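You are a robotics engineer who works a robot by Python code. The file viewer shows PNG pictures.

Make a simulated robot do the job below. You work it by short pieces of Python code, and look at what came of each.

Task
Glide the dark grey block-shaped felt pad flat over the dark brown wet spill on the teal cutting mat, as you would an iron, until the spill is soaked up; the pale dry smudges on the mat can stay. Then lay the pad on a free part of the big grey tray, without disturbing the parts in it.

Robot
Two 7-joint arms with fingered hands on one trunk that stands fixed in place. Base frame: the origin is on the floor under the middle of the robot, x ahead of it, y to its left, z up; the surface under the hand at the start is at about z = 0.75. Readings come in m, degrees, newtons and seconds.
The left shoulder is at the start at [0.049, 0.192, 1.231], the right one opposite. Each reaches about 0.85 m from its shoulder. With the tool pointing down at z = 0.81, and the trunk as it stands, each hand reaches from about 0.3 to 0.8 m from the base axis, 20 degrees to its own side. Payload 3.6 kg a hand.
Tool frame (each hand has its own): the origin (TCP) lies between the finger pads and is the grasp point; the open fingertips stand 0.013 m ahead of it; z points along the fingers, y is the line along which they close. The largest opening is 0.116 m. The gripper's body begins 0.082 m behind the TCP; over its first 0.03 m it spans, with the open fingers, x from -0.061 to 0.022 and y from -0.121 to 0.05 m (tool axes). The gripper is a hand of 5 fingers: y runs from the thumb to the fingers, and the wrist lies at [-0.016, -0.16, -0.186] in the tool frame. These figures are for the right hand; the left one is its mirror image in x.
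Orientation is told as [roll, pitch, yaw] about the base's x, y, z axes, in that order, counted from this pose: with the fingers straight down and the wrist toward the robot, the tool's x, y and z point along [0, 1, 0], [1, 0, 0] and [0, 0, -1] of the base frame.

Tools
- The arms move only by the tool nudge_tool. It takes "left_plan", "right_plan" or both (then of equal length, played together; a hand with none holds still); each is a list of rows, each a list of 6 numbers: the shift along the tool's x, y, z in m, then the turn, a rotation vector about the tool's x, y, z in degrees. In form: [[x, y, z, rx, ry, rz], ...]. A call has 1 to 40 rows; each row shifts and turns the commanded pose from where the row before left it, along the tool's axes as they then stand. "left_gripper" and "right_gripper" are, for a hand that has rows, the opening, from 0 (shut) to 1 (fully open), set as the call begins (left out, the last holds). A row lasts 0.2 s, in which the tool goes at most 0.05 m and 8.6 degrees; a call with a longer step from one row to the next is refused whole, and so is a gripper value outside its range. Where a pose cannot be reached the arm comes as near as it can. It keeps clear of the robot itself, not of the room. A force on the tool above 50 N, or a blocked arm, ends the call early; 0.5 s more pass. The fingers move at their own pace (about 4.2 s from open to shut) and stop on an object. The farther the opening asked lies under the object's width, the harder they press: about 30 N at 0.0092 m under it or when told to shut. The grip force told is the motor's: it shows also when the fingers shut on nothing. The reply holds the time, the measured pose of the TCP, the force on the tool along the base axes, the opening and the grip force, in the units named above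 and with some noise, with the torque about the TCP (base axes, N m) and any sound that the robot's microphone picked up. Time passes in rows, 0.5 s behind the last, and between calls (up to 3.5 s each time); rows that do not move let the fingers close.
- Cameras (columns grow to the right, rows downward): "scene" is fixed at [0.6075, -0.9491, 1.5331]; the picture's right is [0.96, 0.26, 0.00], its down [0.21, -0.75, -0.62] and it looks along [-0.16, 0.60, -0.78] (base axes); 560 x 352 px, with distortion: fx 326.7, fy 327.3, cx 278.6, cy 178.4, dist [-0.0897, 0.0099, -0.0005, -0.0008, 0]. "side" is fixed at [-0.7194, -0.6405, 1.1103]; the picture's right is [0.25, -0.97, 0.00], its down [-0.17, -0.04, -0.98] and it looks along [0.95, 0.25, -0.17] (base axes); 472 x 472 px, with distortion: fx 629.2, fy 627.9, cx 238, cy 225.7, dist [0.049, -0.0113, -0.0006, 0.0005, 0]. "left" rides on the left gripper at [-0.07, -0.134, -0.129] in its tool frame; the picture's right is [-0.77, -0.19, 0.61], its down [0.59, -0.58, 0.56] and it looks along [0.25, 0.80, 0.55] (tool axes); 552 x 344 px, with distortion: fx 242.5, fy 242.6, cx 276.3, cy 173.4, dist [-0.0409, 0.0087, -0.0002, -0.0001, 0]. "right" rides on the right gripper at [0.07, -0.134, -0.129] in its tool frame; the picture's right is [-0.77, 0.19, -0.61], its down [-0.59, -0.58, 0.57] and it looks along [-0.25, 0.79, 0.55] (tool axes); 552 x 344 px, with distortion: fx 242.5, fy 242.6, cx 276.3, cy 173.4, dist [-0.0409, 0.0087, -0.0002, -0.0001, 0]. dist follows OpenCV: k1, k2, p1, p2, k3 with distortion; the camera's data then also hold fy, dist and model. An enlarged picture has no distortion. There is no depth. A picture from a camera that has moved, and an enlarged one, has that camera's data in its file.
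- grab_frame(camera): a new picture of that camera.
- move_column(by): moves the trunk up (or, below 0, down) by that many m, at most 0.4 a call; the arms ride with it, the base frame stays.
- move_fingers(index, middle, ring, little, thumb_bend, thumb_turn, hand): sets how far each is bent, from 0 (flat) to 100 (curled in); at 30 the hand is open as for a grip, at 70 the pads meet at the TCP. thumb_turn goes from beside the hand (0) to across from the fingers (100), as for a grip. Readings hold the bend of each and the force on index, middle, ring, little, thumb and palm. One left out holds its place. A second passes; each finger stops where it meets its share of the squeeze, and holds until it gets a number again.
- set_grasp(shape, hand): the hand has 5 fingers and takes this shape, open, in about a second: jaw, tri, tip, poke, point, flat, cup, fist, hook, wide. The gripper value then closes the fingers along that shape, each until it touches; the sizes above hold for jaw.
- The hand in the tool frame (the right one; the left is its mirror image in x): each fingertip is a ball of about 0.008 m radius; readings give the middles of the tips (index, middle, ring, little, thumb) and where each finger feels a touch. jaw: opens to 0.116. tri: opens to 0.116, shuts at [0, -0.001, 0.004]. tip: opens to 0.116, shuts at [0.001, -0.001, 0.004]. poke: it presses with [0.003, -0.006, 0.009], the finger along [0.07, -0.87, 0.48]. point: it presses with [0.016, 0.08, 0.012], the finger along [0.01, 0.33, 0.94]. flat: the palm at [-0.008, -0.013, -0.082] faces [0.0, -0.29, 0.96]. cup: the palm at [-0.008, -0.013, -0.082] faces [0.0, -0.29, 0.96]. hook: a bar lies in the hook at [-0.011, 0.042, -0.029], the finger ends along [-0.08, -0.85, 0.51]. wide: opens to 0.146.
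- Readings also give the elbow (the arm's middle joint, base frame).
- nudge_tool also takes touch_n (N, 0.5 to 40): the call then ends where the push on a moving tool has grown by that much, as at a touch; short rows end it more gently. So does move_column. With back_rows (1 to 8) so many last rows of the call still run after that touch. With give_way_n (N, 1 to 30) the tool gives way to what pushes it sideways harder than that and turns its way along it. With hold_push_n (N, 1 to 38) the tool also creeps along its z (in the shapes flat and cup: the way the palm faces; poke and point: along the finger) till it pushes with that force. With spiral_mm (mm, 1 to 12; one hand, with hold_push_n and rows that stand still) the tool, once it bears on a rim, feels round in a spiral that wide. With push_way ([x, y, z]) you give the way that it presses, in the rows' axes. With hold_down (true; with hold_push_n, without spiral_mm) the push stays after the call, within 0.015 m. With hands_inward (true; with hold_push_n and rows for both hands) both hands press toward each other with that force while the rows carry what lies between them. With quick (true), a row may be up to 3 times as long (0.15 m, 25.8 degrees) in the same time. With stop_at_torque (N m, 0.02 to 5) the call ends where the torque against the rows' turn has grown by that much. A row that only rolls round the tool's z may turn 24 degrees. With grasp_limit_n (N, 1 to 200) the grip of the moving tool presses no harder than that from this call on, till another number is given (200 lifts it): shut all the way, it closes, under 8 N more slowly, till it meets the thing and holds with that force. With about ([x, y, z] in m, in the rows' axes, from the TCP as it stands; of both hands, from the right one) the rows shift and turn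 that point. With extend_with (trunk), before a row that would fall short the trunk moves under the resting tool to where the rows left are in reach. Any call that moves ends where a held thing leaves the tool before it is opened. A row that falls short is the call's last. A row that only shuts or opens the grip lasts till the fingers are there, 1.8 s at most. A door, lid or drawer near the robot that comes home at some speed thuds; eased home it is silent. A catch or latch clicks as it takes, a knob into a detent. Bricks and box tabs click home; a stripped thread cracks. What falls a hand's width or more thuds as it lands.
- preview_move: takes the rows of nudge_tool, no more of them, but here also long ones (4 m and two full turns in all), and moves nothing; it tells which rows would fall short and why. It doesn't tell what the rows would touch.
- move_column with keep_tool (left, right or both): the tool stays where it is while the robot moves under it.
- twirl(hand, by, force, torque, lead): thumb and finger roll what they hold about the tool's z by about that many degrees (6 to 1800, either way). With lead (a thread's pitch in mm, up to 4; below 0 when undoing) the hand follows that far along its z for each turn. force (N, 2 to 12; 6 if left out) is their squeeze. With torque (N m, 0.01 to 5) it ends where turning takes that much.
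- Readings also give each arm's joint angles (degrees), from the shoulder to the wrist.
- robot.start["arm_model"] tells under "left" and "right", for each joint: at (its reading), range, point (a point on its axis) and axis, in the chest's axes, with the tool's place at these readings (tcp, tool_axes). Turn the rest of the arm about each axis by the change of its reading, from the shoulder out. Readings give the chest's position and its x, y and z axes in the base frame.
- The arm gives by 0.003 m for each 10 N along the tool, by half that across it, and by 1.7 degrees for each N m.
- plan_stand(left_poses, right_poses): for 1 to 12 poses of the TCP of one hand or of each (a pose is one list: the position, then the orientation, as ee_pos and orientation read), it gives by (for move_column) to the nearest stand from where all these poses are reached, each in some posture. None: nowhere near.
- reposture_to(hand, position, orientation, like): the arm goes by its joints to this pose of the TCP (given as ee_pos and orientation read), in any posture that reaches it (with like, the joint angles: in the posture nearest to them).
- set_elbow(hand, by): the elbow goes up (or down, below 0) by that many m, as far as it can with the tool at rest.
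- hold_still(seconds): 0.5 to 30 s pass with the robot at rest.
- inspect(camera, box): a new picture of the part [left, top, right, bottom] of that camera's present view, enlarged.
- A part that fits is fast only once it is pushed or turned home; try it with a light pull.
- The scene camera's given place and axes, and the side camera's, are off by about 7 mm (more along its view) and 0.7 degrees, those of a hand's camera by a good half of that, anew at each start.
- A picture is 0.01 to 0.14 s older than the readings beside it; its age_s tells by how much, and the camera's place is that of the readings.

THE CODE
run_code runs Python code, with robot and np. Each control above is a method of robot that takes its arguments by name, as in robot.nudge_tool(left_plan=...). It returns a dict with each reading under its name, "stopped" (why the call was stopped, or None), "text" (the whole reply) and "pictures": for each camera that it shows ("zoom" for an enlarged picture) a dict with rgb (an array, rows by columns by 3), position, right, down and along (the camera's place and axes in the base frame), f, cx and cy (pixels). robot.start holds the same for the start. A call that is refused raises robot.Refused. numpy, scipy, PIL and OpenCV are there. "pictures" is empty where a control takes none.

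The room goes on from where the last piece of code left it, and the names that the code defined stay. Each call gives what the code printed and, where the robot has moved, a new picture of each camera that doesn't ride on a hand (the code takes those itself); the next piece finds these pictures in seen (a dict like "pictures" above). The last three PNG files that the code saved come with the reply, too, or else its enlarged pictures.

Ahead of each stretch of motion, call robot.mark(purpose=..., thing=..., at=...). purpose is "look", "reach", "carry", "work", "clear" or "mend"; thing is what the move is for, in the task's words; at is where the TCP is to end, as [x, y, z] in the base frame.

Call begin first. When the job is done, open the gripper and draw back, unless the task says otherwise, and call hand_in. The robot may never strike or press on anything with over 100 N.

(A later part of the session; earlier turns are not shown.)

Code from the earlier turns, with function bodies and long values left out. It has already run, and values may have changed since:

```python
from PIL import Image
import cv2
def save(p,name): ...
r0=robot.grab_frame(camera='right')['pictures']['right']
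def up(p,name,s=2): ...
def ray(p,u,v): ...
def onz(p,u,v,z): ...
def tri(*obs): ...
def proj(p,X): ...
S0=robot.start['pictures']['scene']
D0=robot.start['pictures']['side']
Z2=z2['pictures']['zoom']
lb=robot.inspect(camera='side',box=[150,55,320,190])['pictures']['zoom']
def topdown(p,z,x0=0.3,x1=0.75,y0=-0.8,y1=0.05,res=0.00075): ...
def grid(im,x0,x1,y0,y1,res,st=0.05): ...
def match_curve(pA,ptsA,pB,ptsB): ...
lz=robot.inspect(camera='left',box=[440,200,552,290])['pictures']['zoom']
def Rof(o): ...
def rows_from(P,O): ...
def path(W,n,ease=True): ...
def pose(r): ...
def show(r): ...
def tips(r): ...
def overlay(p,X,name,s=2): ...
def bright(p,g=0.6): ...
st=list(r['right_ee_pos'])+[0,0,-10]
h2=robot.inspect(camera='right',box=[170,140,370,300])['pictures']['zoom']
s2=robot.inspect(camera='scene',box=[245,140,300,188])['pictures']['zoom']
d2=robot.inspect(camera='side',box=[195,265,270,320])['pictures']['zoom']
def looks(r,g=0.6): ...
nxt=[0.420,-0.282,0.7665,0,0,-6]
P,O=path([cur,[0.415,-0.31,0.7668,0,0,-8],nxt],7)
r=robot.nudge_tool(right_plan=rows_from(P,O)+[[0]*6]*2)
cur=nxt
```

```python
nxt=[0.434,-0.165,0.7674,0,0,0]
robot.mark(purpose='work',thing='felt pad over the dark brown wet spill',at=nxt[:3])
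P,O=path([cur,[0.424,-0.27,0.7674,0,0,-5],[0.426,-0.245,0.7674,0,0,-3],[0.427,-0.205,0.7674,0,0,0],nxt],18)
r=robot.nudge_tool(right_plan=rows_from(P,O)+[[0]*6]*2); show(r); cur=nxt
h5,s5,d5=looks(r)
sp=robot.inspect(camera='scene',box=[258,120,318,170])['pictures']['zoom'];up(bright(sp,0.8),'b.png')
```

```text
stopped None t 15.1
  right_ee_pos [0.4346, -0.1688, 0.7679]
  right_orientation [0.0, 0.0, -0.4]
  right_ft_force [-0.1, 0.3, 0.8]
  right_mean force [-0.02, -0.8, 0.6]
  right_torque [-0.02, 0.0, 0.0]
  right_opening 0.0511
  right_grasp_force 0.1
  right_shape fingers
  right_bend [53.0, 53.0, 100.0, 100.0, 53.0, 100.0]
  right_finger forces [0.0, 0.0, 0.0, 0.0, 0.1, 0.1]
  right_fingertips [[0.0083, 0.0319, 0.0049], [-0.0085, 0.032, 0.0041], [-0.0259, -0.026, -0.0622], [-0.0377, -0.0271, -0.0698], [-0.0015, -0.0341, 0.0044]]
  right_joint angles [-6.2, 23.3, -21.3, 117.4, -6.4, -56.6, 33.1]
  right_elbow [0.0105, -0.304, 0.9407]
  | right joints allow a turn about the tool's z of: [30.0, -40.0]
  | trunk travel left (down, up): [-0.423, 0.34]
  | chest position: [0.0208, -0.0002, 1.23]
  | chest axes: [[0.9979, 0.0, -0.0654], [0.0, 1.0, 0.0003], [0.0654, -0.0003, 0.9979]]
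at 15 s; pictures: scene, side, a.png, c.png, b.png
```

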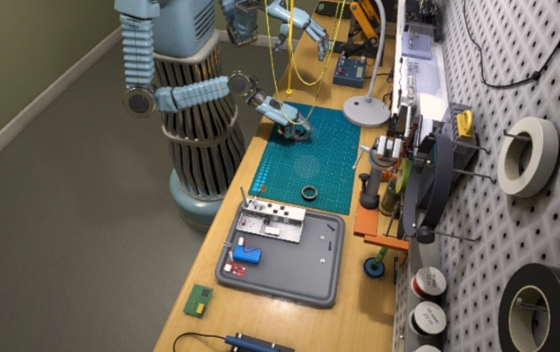

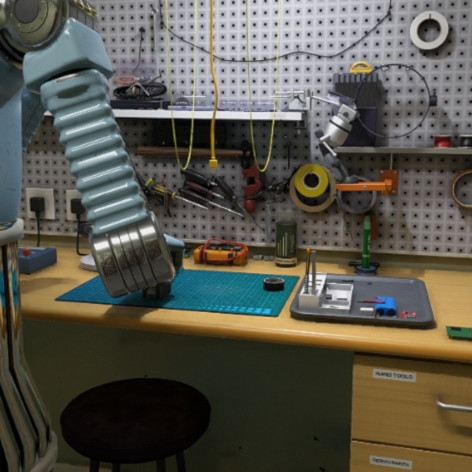

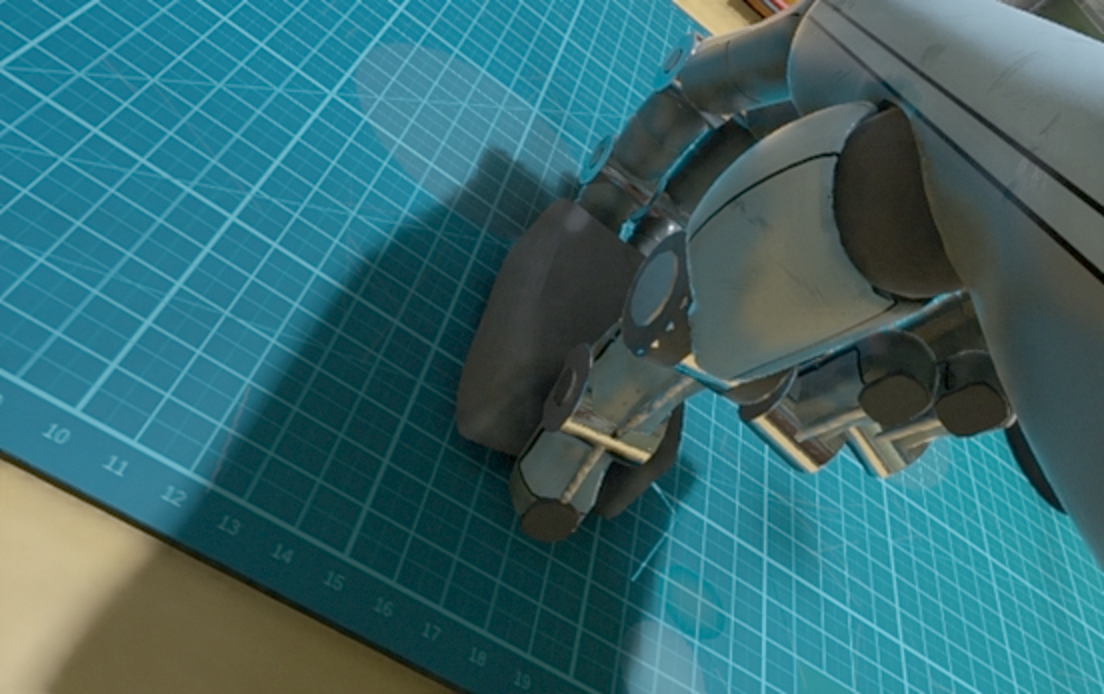

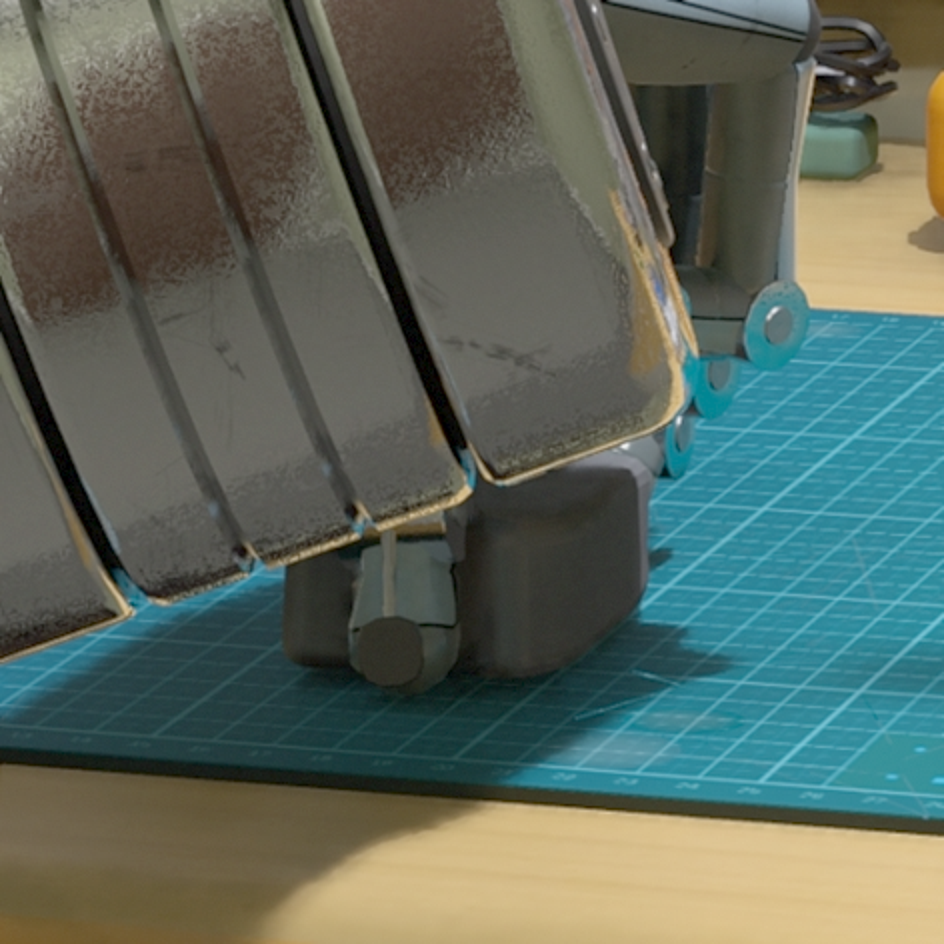

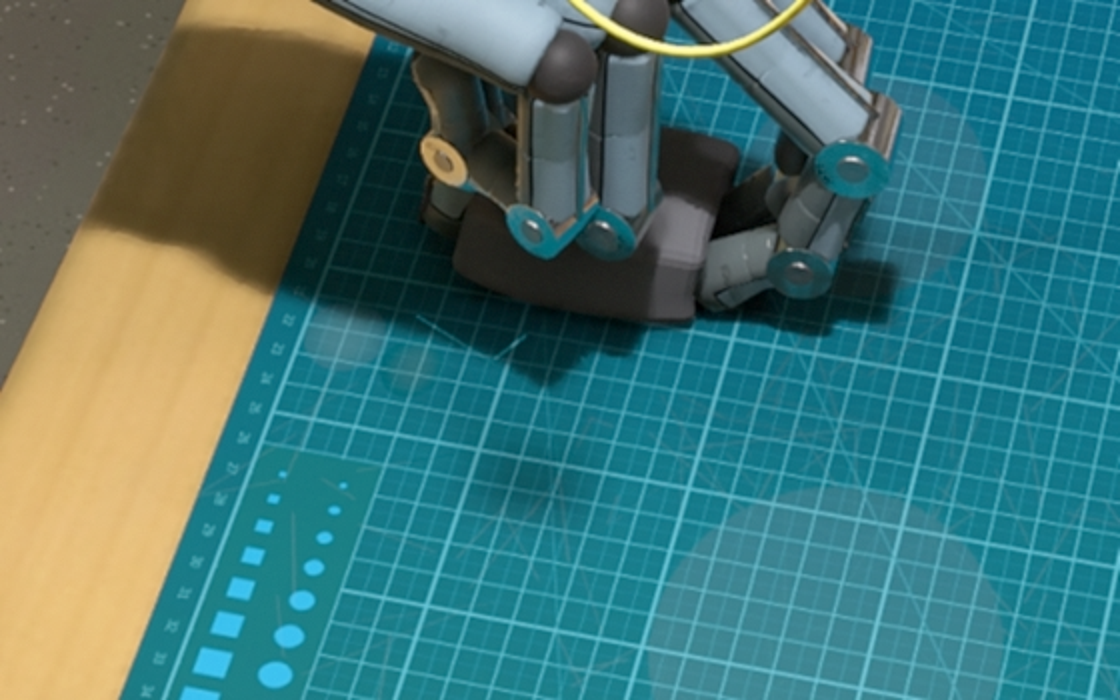

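```python
before=robot.inspect(camera='right',box=[270,250,340,305])['pictures']['zoom']
nxt=[0.418,-0.288,0.7673,0,0,-6]
robot.mark(purpose='work',thing='felt pad over the dark brown wet spill',at=nxt[:3])
P,O=path([cur,[0.440,-0.176,0.7672,0,0,0],[0.436,-0.193,0.7672,0,0,-1],[0.420,-0.210,0.7672,0,0,-2],[0.416,-0.235,0.7673,0,0,-3],nxt],20)
r=robot.nudge_tool(right_plan=rows_from(P,O)+[[0]*6]*2); show(r); cur=nxt
h6,s6,d6=looks(r)
lz2=robot.inspect(camera='left',box=[430,190,552,290])['pictures']['zoom'];up(lz2,'b.png')
```

```text
stopped None t 19.6
  right_ee_pos [0.4183, -0.2906, 0.7682]
  right_orientation [0.2, -0.1, -6.1]
  right_ft_force [-0.2, 0.8, 0.6]
  right_mean force [0.15, 0.27, 0.21]
  right_torque [0.02, 0.0, 0.0]
  right_opening 0.0514
  right_grasp_force 0.1
  right_shape fingers
  right_bend [53.0, 53.0, 100.0, 100.0, 53.0, 100.0]
  right_finger forces [0.0, 0.0, 0.1, 0.0, 0.0, 0.0]
  right_fingertips [[0.0083, 0.0319, 0.0049], [-0.0085, 0.032, 0.0041], [-0.0259, -0.026, -0.0622], [-0.0377, -0.0271, -0.0698], [-0.0015, -0.0341, 0.0044]]
  right_joint angles [-12.9, 35.6, -10.3, 116.2, 5.4, -47.9, 35.0]
  right_elbow [-0.0175, -0.3675, 0.9755]
  | right joints allow a turn about the tool's z of: [60.0, -30.0]
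  | trunk travel left (down, up): [-0.423, 0.34]
  | chest position: [0.0208, -0.0002, 1.2296]
  | chest axes: [[0.9978, 0.0, -0.0656], [0.0, 1.0, 0.0002], [0.0656, -0.0002, 0.9978]]
at 20 s; pictures: scene, side, a.png, c.png, b.png
```

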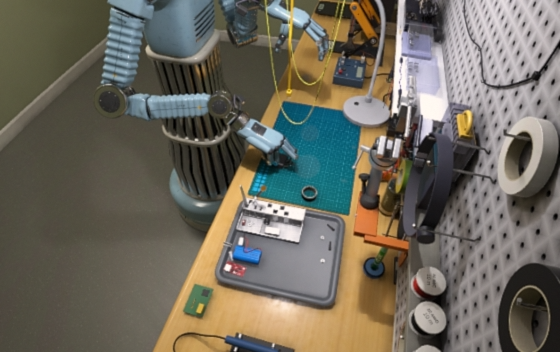

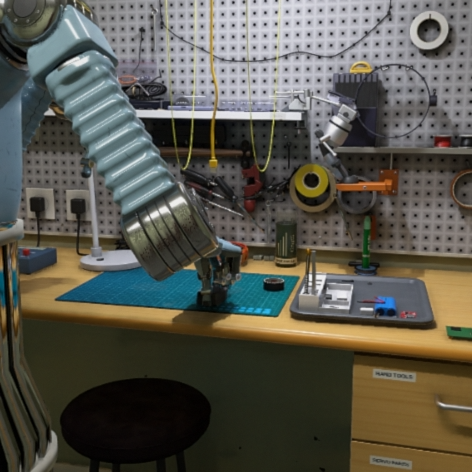

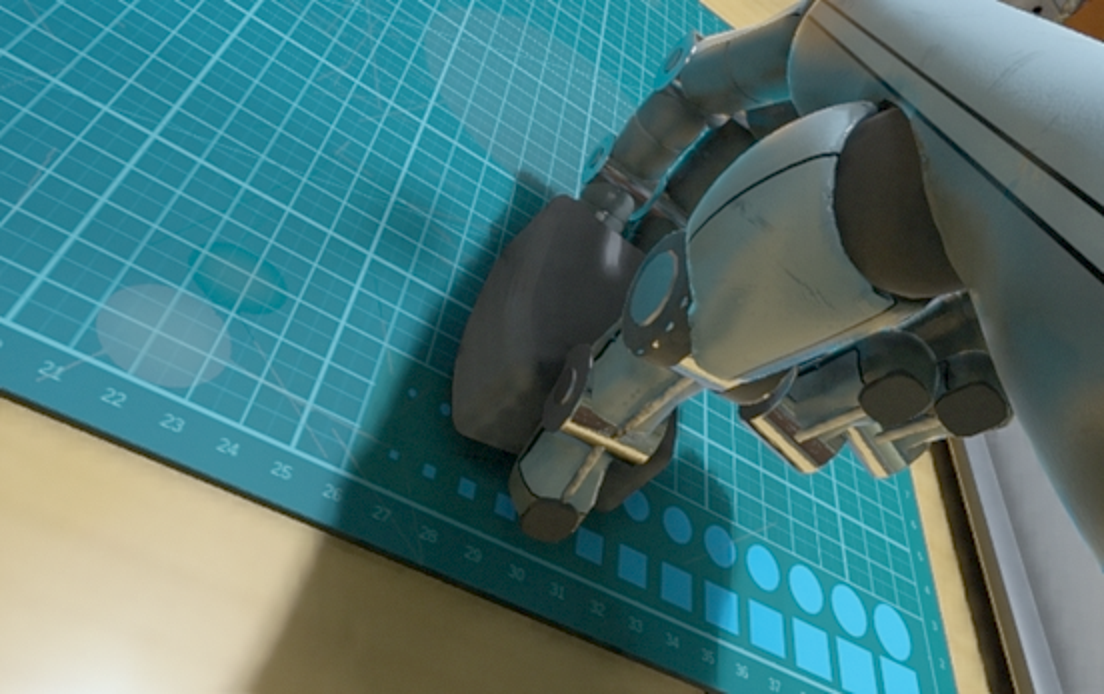

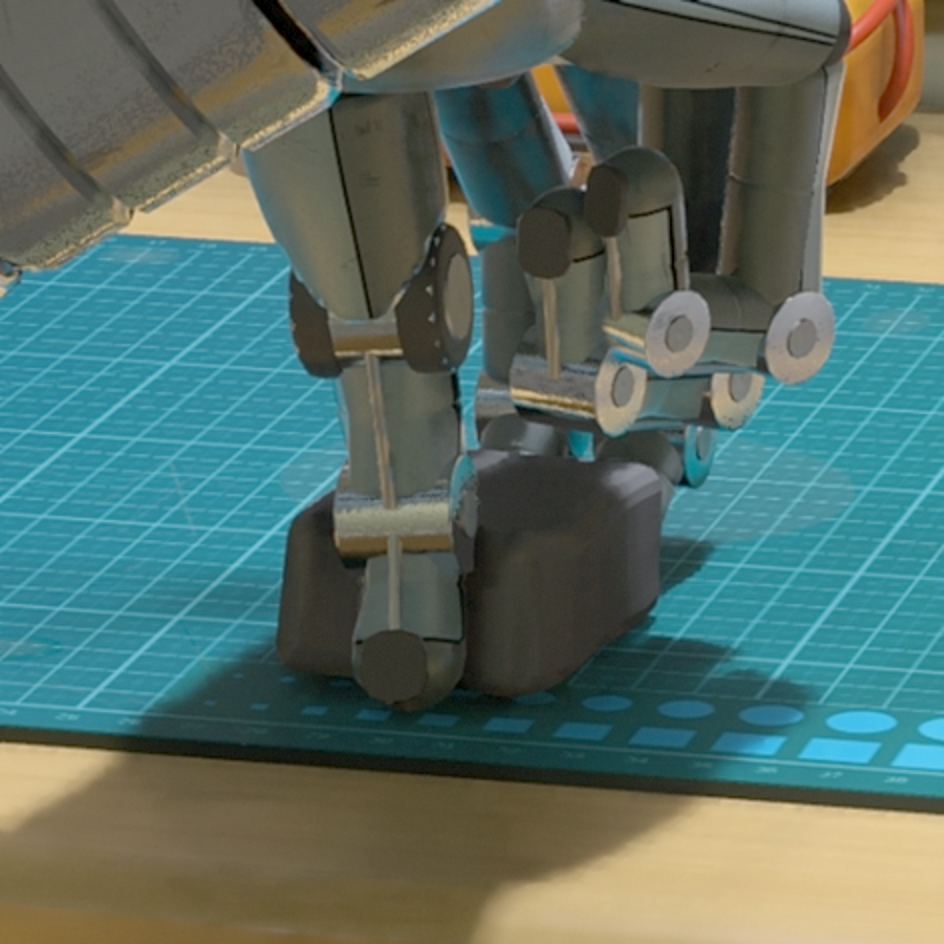

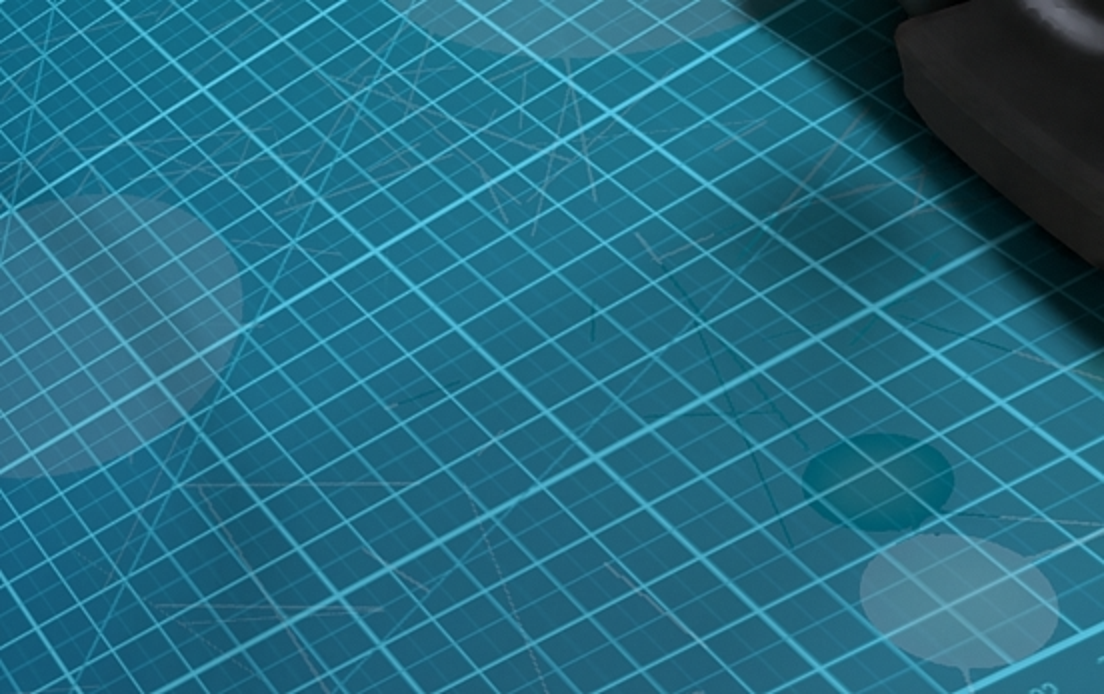

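```python
e4=(0.37,0.49,-0.275,-0.13,0.00027)
hh=robot.inspect(camera='right',box=[120,100,290,240])['pictures']['zoom']
T0=topdown(lz,0.752,*e4);T1=topdown(lz2,0.752,*e4);T2=topdown(hh,0.752,*e4)
def enh(T):
    M=cv2.medianBlur(T,21).astype(float); m=np.median(M.reshape(-1,3),0); return np.clip(128+(M-m)*6,0,255).astype(np.uint8)
Image.fromarray(np.vstack([np.hstack([T0,enh(T1)]),np.hstack([T2,enh(T2)])])).save('a.png')
sd=robot.inspect(camera='side',box=[150,280,210,315])['pictures']['zoom'];up(sd,'b.png')
ov=robot.inspect(camera='right',box=[160,170,225,220])['pictures']['zoom'];up(ov,'c.png')
```

```text
at 20 s; pictures: a.png, b.png, c.png
```

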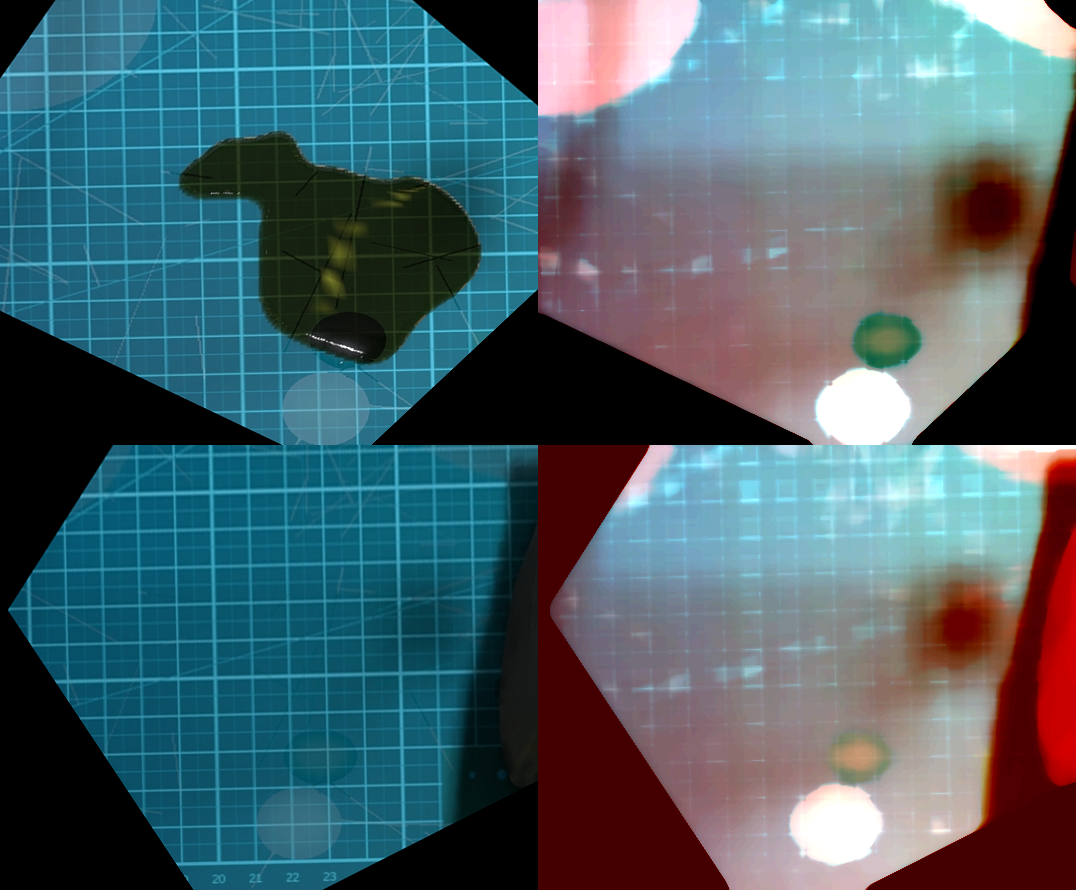

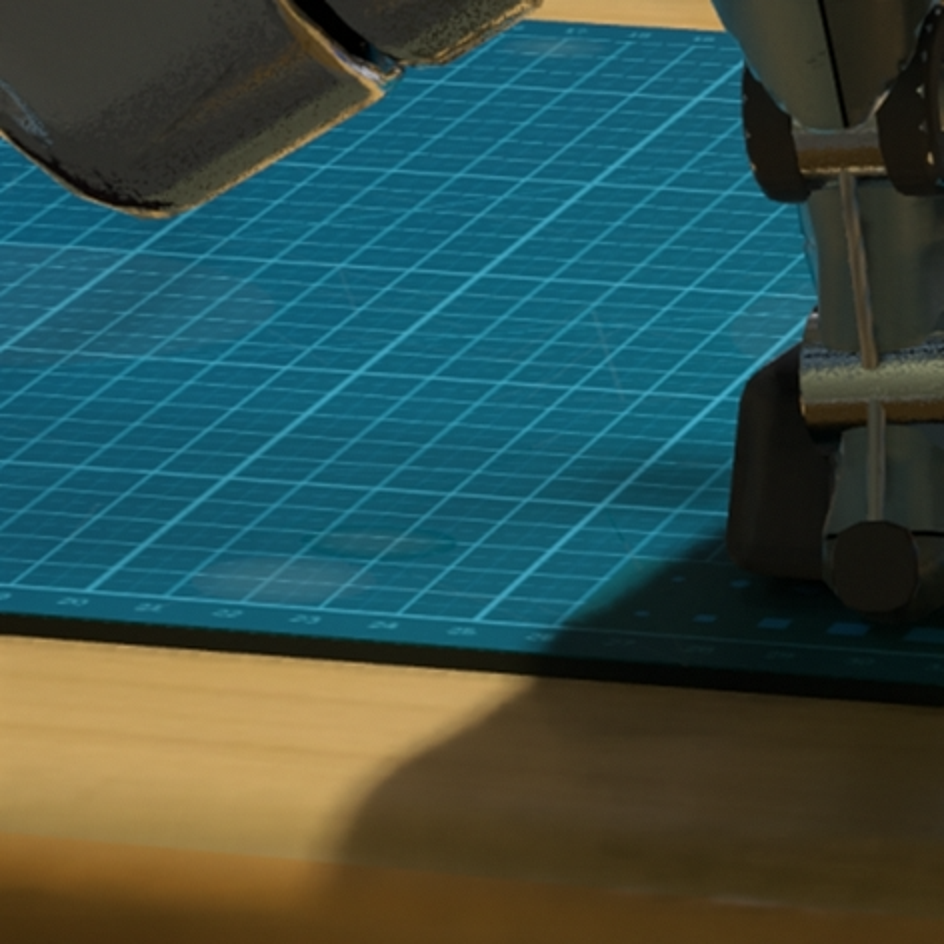

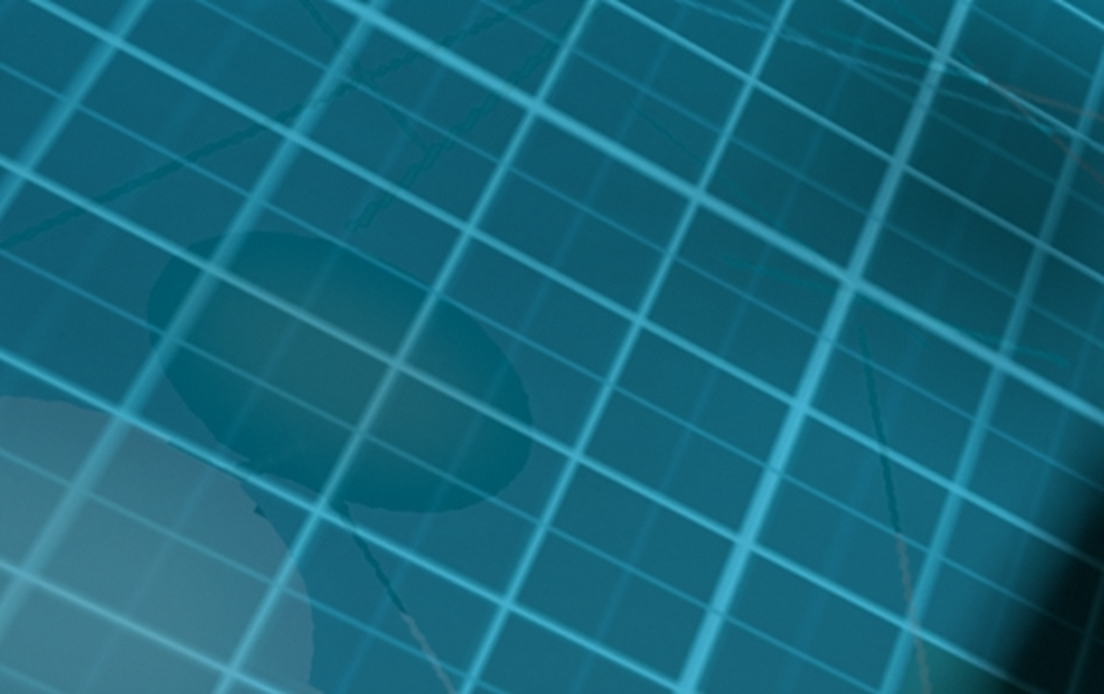

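```python
print('cam in lb',proj(lb,r0['position'])*2, 'm/px',0.96/lb['f']/2)
tools=np.array([[0.438,-0.476,0.866],[0.383,-0.492,0.874]])
for x,y,yw in ((0.545,-0.618,0),(0.545,-0.618,-5),(0.545,-0.62,-10),(0.54,-0.618,-5)):
    Wc=[cur,[0.408,-0.305,0.81,0,0,-6],[0.378,-0.365,0.885,0,0,-6],[0.376,-0.42,0.918,0,0,-6],[0.41,-0.49,0.923,0,0,-6],[0.48,-0.57,0.90,0,0,yw],[x-0.008,y+0.005,0.83,0,0,yw],[x,y,0.767,0,0,yw]]
    P,O=path(Wc,30)
    cam=np.array([p+Rof(o)@np.array([0.07,-0.134,-0.129]) for p,o in zip(P,O)])
    print((x,y,yw),'cam-tool',[np.linalg.norm(cam-t,axis=1).min().round(3) for t in tools],'tcp-tool',[np.linalg.norm(P-t,axis=1).min().round(3) for t in tools])
    print(robot.preview_move(right_plan=rows_from(P,O))['text'])
print('battery end',onz(Z2,222,177,0.772),onz(Z2,216,208,0.765),'nut',onz(Z2,386,201,0.756))
```

```text
cam in lb [[373.592  292.6614]] m/px 0.0002745053185405467
(0.545, -0.618, 0) cam-tool [np.float64(0.083), np.float64(0.066)] tcp-tool [np.float64(0.065), np.float64(0.055)]
right hand would fall short: row 27, 28, 29, 30 (row 27: the arm is stretched; short by 0.005 m and 0.0 degrees; the last pose is in reach with the trunk moved by -0.15 m; with extend_with the robot looks for a place from which the rows are in reach)
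right fingertips at the last pose, as now bent (base frame): [[0.576, -0.612, 0.762], [0.576, -0.629, 0.763], [0.518, -0.646, 0.829], [0.517, -0.657, 0.837], [0.511, -0.622, 0.762]]
(0.545, -0.618, -5) cam-tool [np.float64(0.071), np.float64(0.061)] tcp-tool [np.float64(0.065), np.float64(0.055)]
right hand would fall short: row 29, 30 (row 29: the arm is stretched; short by 0.006 m and 0.0 degrees; the last pose is in reach with the trunk moved by -0.1 m; with extend_with the robot looks for a place from which the rows are in reach)
right fingertips at the last pose, as now bent (base frame): [[0.577, -0.615, 0.762], [0.575, -0.632, 0.763], [0.516, -0.644, 0.829], [0.514, -0.655, 0.837], [0.511, -0.619, 0.762]]
(0.545, -0.62, -10) cam-tool [np.float64(0.061), np.float64(0.06)] tcp-tool [np.float64(0.065), np.float64(0.055)]
every row is in reach
right fingertips at the last pose, as now bent (base frame): [[0.577, -0.62, 0.762], [0.574, -0.637, 0.763], [0.514, -0.643, 0.829], [0.511, -0.654, 0.837], [0.511, -0.618, 0.762]]
(0.54, -0.618, -5) cam-tool [np.float64(0.072), np.float64(0.058)] tcp-tool [np.float64(0.065), np.float64(0.054)]
right hand would fall short: row 30 (row 30: the arm is stretched; short by 0.007 m and 0.0 degrees; the last pose is in reach with the trunk moved by -0.1 m; with extend_with the robot looks for a place from which the rows are in reach)
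right fingertips at the last pose, as now bent (base frame): [[0.571, -0.615, 0.762], [0.57, -0.632, 0.763], [0.511, -0.644, 0.829], [0.509, -0.654, 0.837], [0.506, -0.619, 0.762]]
battery end [ 0.4666 -0.6057  0.772 ] [ 0.4693 -0.6344  0.765 ] nut [ 0.6231 -0.5807  0.756 ]
at 20 s; pictures: scene, side
```

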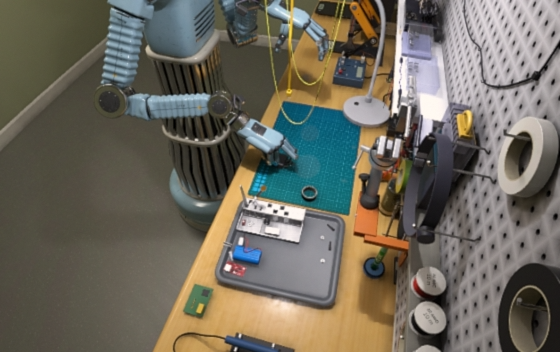

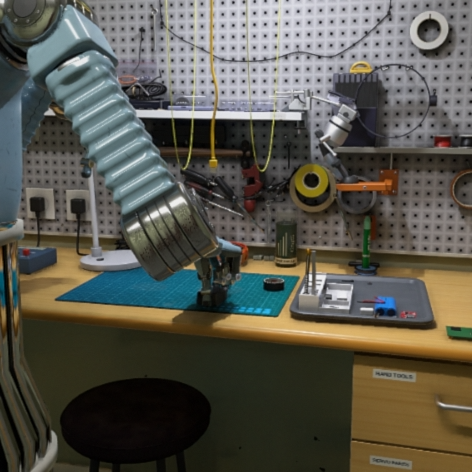

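```python
robot.mark(purpose='carry',thing='felt pad to a free part of the big grey tray',at=[0.539,-0.619,0.77])
cur=[0.4183,-0.2900,0.768,0,0,-6]
nxt=[0.410,-0.303,0.803,0,0,-6]
P,O=path([cur,[0.4165,-0.293,0.783,0,0,-6],nxt],5)
r=robot.nudge_tool(right_plan=rows_from(P,O)); show(r); cur=nxt
h7,s7,d7=looks(r)
```

```text
stopped None t 21.1
  right_ee_pos [0.4096, -0.3037, 0.8024]
  right_orientation [0.3, -0.1, -6.1]
  right_ft_force [0.0, -0.1, -0.2]
  right_torque [0.01, 0.01, -0.01]
  right_opening 0.0515
  right_grasp_force 0.0
  right_shape fingers
  right_bend [53.0, 53.0, 100.0, 100.0, 53.0, 100.0]
  right_finger forces [0.0, 0.0, 0.1, 0.0, 0.0, 0.1]
  right_fingertips [[0.0083, 0.0319, 0.0049], [-0.0085, 0.032, 0.0041], [-0.0259, -0.026, -0.0622], [-0.0377, -0.0271, -0.0698], [-0.0015, -0.0341, 0.0044]]
  right_joint angles [-15.0, 39.8, -6.9, 122.4, 10.2, -51.6, 35.1]
  right_elbow [-0.0267, -0.3891, 0.993]
  | right joints allow a turn about the tool's z of: [160.0, -30.0]
  | trunk travel left (down, up): [-0.423, 0.34]
  | chest position: [0.0209, -0.0003, 1.2296]
  | chest axes: [[0.9978, 0.0, -0.0657], [0.0, 1.0, 0.0003], [0.0657, -0.0003, 0.9978]]
at 21 s; pictures: scene, side, a.png, b.png, c.png
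```

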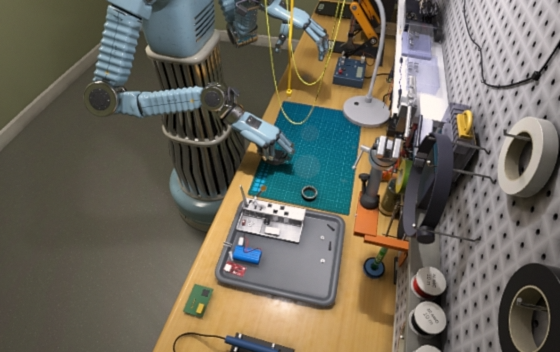

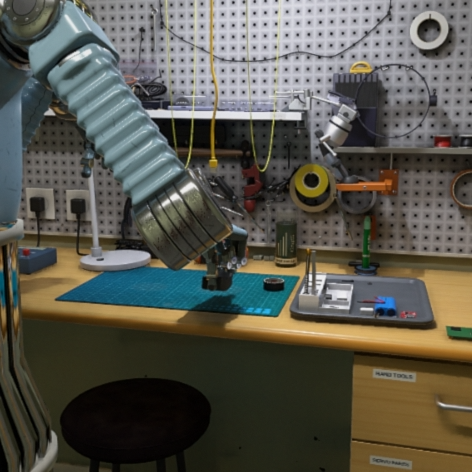

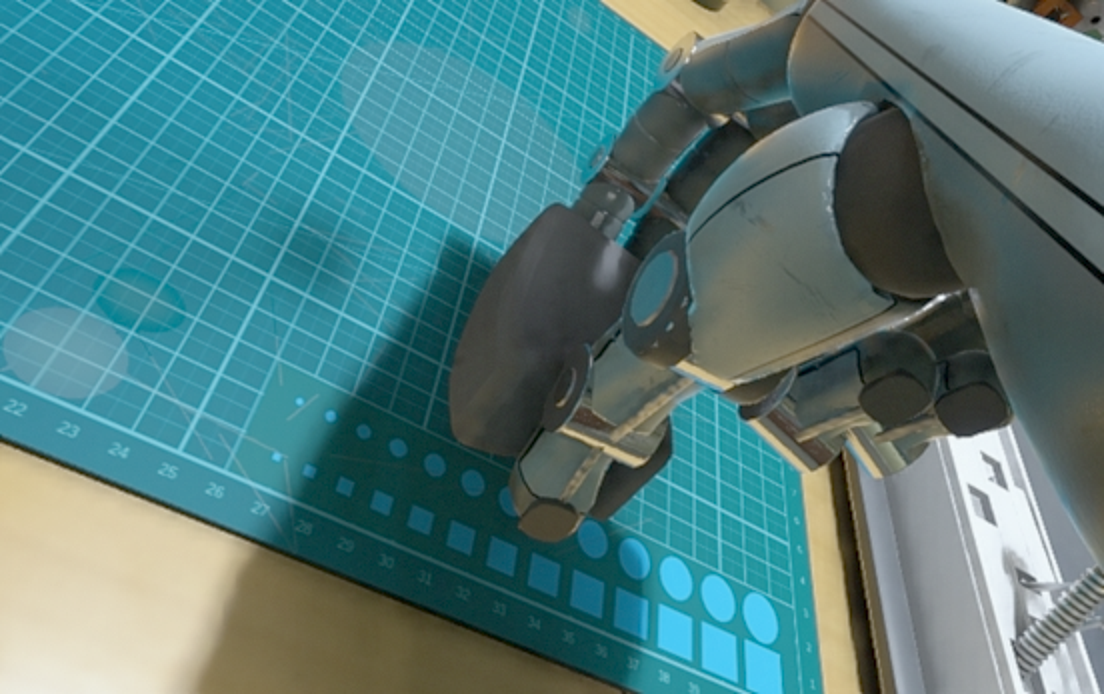

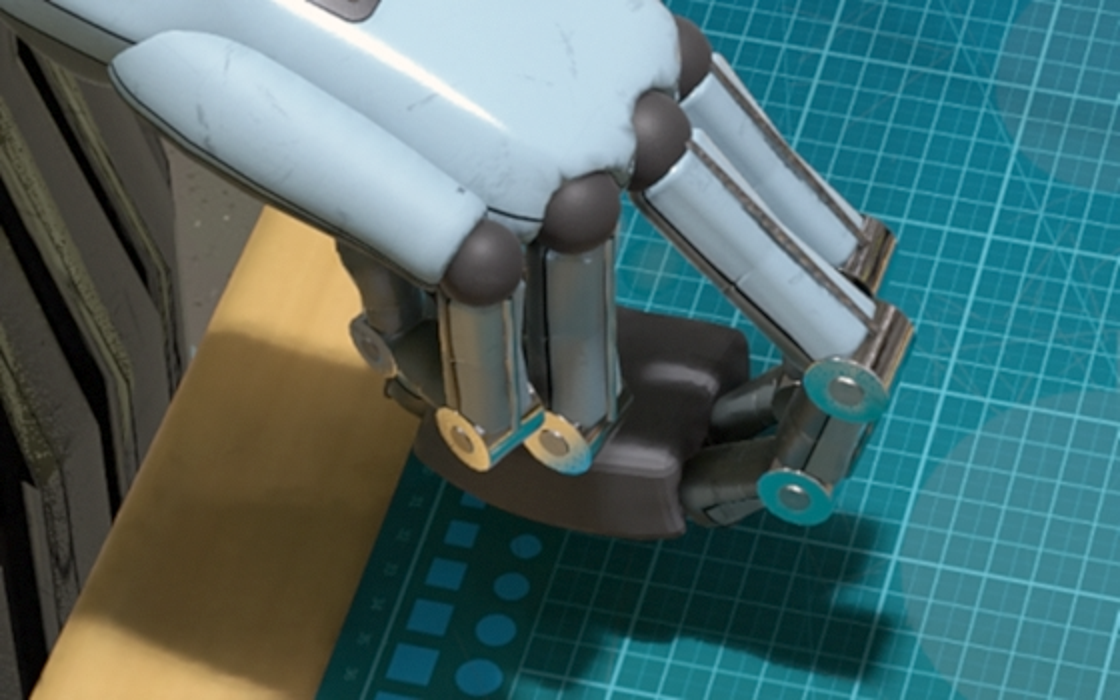

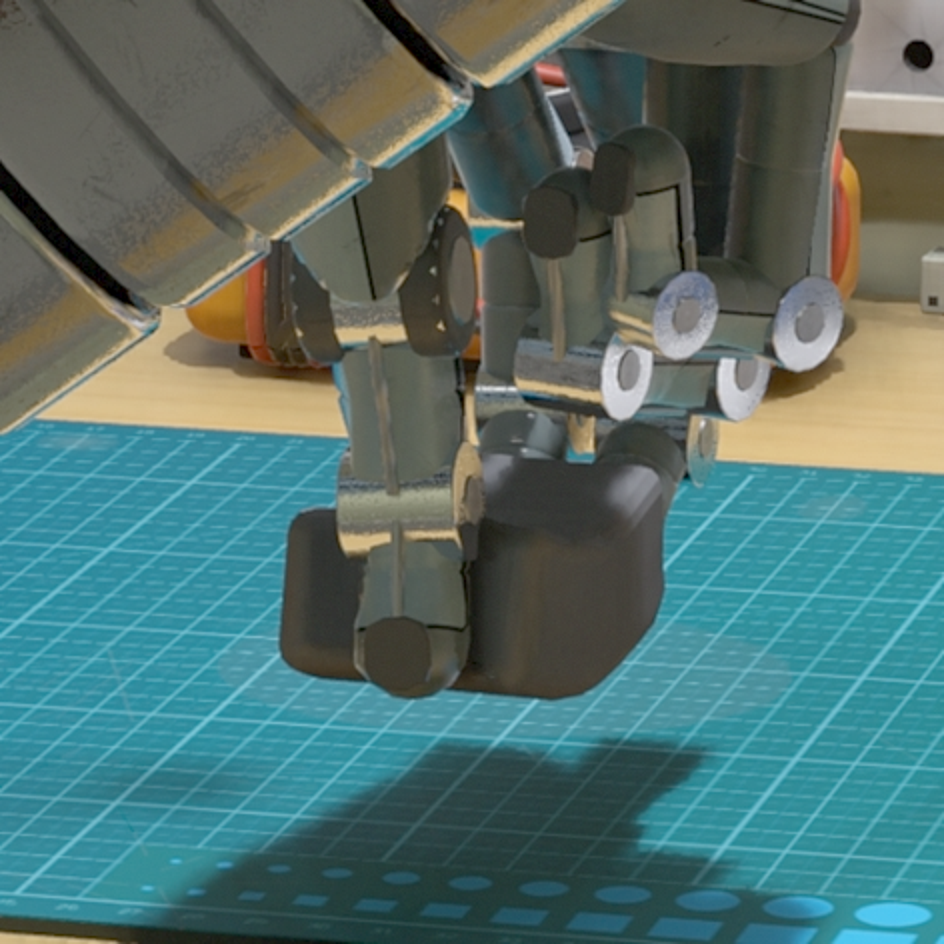

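```python
robot.mark(purpose='carry',thing='felt pad to a free part of the big grey tray',at=[0.539,-0.619,0.77])
nxt=[0.539,-0.619,0.798,0,0,-11]
Wc=[cur,[0.378,-0.36,0.885,0,0,-6],[0.376,-0.42,0.92,0,0,-6],[0.41,-0.49,0.925,0,0,-7],[0.48,-0.57,0.90,0,0,-9],[0.528,-0.612,0.84,0,0,-11],nxt]
P,O=path(Wc,22)
r=robot.nudge_tool(right_plan=rows_from(P,O)); show(r); cur=nxt
h8=robot.grab_frame(camera='right')['pictures']['right']; up(bright(h8,0.7),'a.png')
s8=robot.inspect(camera='scene',box=[205,185,360,315])['pictures']['zoom']; up(s8,'b.png')
d8=robot.inspect(camera='side',box=[280,200,450,345])['pictures']['zoom']; up(bright(d8,0.7),'c.png')
```

```text
stopped None t 25.8
  right_ee_pos [0.5387, -0.6206, 0.7971]
  right_orientation [0.1, -0.2, -11.1]
  right_ft_force [-0.1, -0.2, -0.2]
  right_torque [0.03, 0.02, 0.0]
  right_opening 0.0515
  right_grasp_force 0.0
  right_shape fingers
  right_bend [53.0, 53.0, 100.0, 100.0, 53.0, 100.0]
  right_finger forces [0.0, 0.1, 0.0, 0.1, 0.0, 0.0]
  right_fingertips [[0.0083, 0.0319, 0.0049], [-0.0085, 0.032, 0.0041], [-0.0259, -0.026, -0.0622], [-0.0377, -0.0271, -0.0698], [-0.0015, -0.0341, 0.0044]]
  right_joint angles [22.1, 55.7, -5.4, 40.6, 87.4, -32.3, -39.4]
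  right_elbow [0.158, -0.4404, 1.0727]
  | right joints allow a turn about the tool's z of: [0.0, 0.0]
  | trunk travel left (down, up): [-0.423, 0.34]
  | chest position: [0.021, -0.0005, 1.2296]
  | chest axes: [[0.9978, 0.0001, -0.0658], [-0.0001, 1.0, 0.0005], [0.0658, -0.0005, 0.9978]]
at 26 s; pictures: scene, side, a.png, b.png, c.png
```

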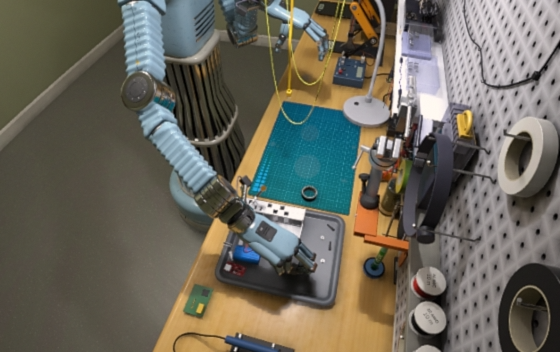

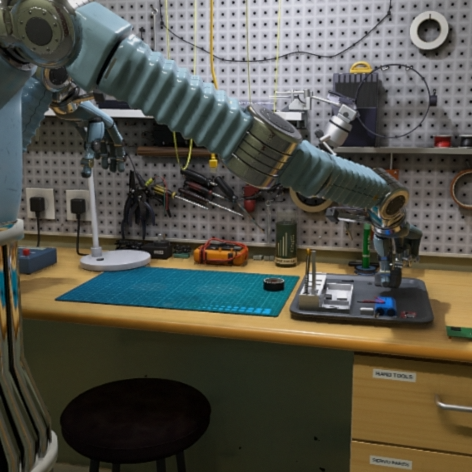

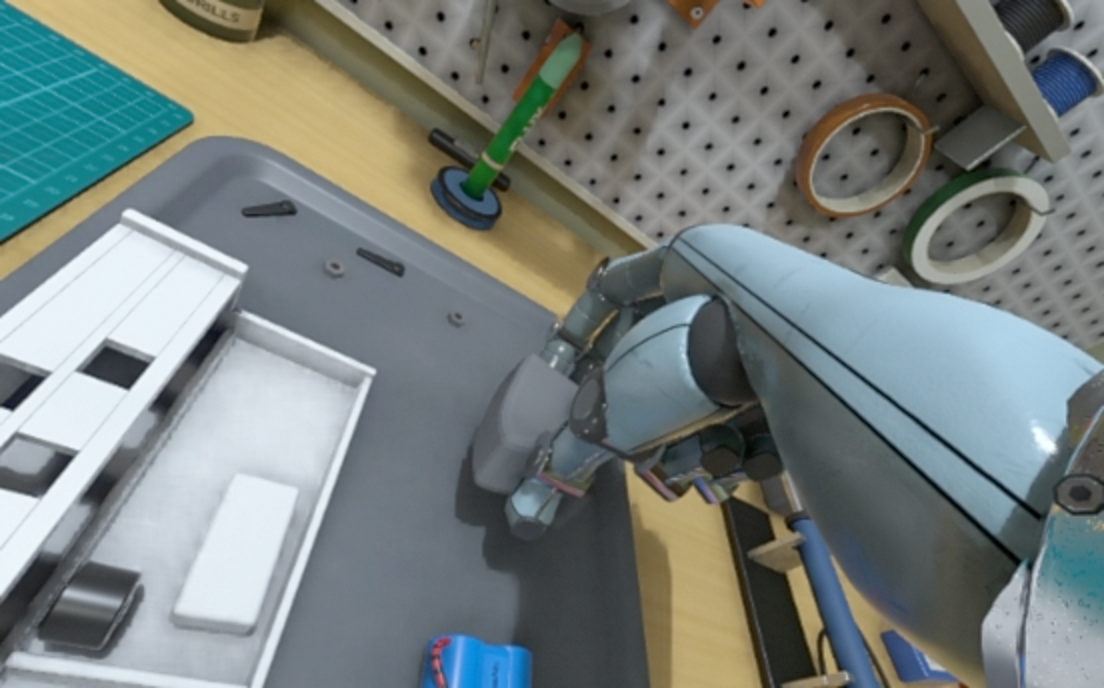

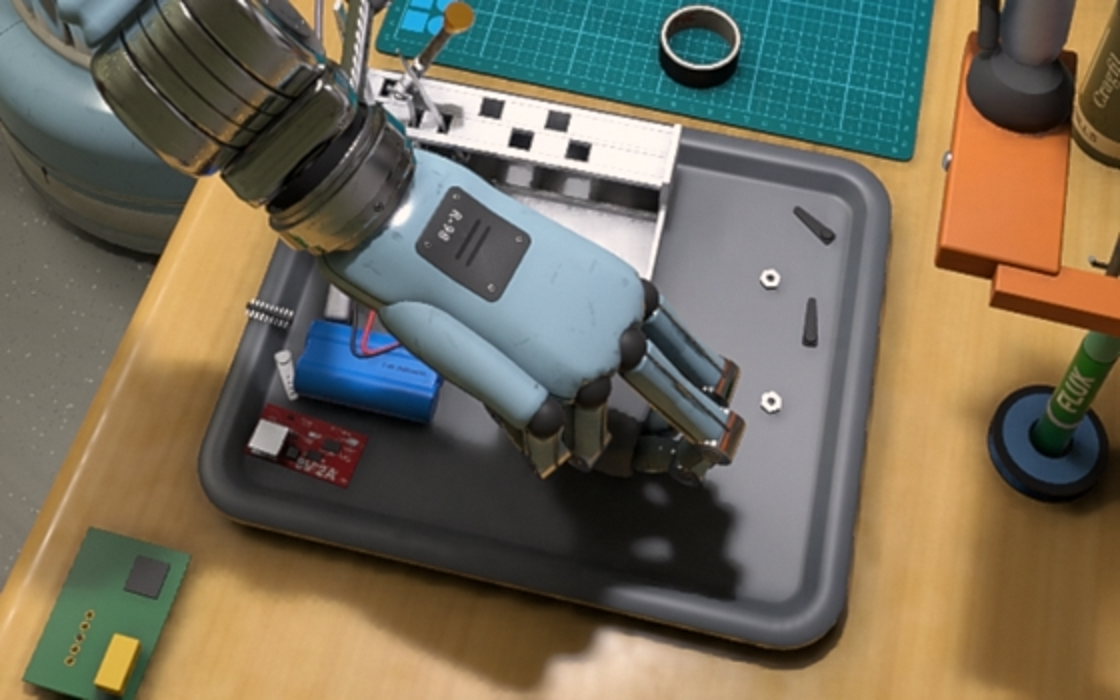

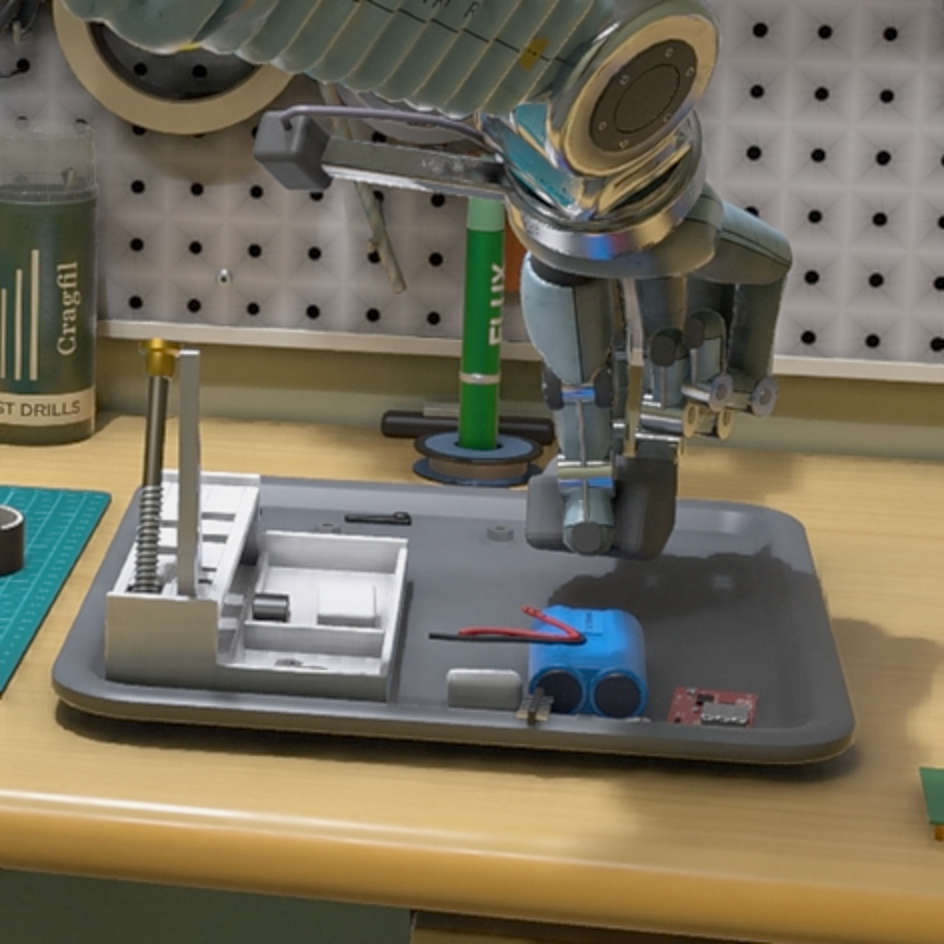

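```python
print('nuts',tri((h8,456/2,316/2),(s8,771/2,401/2)),tri((h8,335/2,266/2),(s8,770/2,278/2)))
nxt=[0.538,-0.616,0.7695,0,0,-11]
P,O=path([cur,[0.5384,-0.617,0.784,0,0,-11],nxt],8)
rw=rows_from(P,O)
pv=robot.preview_move(right_plan=rw)['text']; print(pv)
if pv.startswith('every'):
    robot.mark(purpose='carry',thing='felt pad to a free part of the big grey tray',at=nxt[:3])
    r=robot.nudge_tool(right_plan=rw+[[0]*6]*2,touch_n=2); show(r); cur=nxt
    h9,s9,d9=looks(r)
```

```text
nuts (array([ 0.6229, -0.5808,  0.7589]), [0.0009, 0.0009]) (array([ 0.6101, -0.5167,  0.7598]), [0.0006, 0.0006])
every row is in reach
right fingertips at the last pose, as now bent (base frame): [[0.569, -0.614, 0.764], [0.566, -0.631, 0.765], [0.506, -0.637, 0.831], [0.503, -0.647, 0.839], [0.504, -0.612, 0.764]]
stopped stopped in row 9 (right hand): the force on the tool changed by as much as was asked; the commanded pose now lies on the row's line, as far along as the tool got t 28.1
  right_ee_pos [0.5363, -0.6179, 0.7704]
  right_orientation [0.0, -0.2, -11.1]
  right_ft_force [0.4, 0.6, 2.9]
  right_torque [-0.03, -0.06, -0.01]
  right_opening 0.05
  right_grasp_force 0.2
  right_shape fingers
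  right_bend [54.0, 53.0, 100.0, 100.0, 53.0, 100.0]
  right_finger forces [0.7, 0.1, 0.0, 0.1, 0.1, 0.1]
  right_fingertips [[0.0104, 0.0306, 0.0043], [-0.0085, 0.032, 0.0041], [-0.0259, -0.026, -0.0622], [-0.0377, -0.0271, -0.0698], [-0.0015, -0.0341, 0.0044]]
  right_touch [[0.0136, 0.0294, 0.0141], None, None, None, None]
  right_joint angles [24.7, 52.1, -3.3, 33.4, 90.1, -31.6, -48.5]
  right_elbow [0.1689, -0.4276, 1.062]
  | right joints allow a turn about the tool's z of: [0.0, 0.0]
  | trunk travel left (down, up): [-0.422, 0.34]
  | chest position: [0.0208, -0.0003, 1.2296]
  | chest axes: [[0.9978, 0.0, -0.0656], [0.0, 1.0, 0.0003], [0.0656, -0.0003, 0.9978]]
  | stopped in row 9 (right hand): the force on the tool changed by as much as was asked; the commanded pose now lies on the row's line, as far along as the tool got
at 28 s; pictures: scene, side, a.png, b.png, c.png
```

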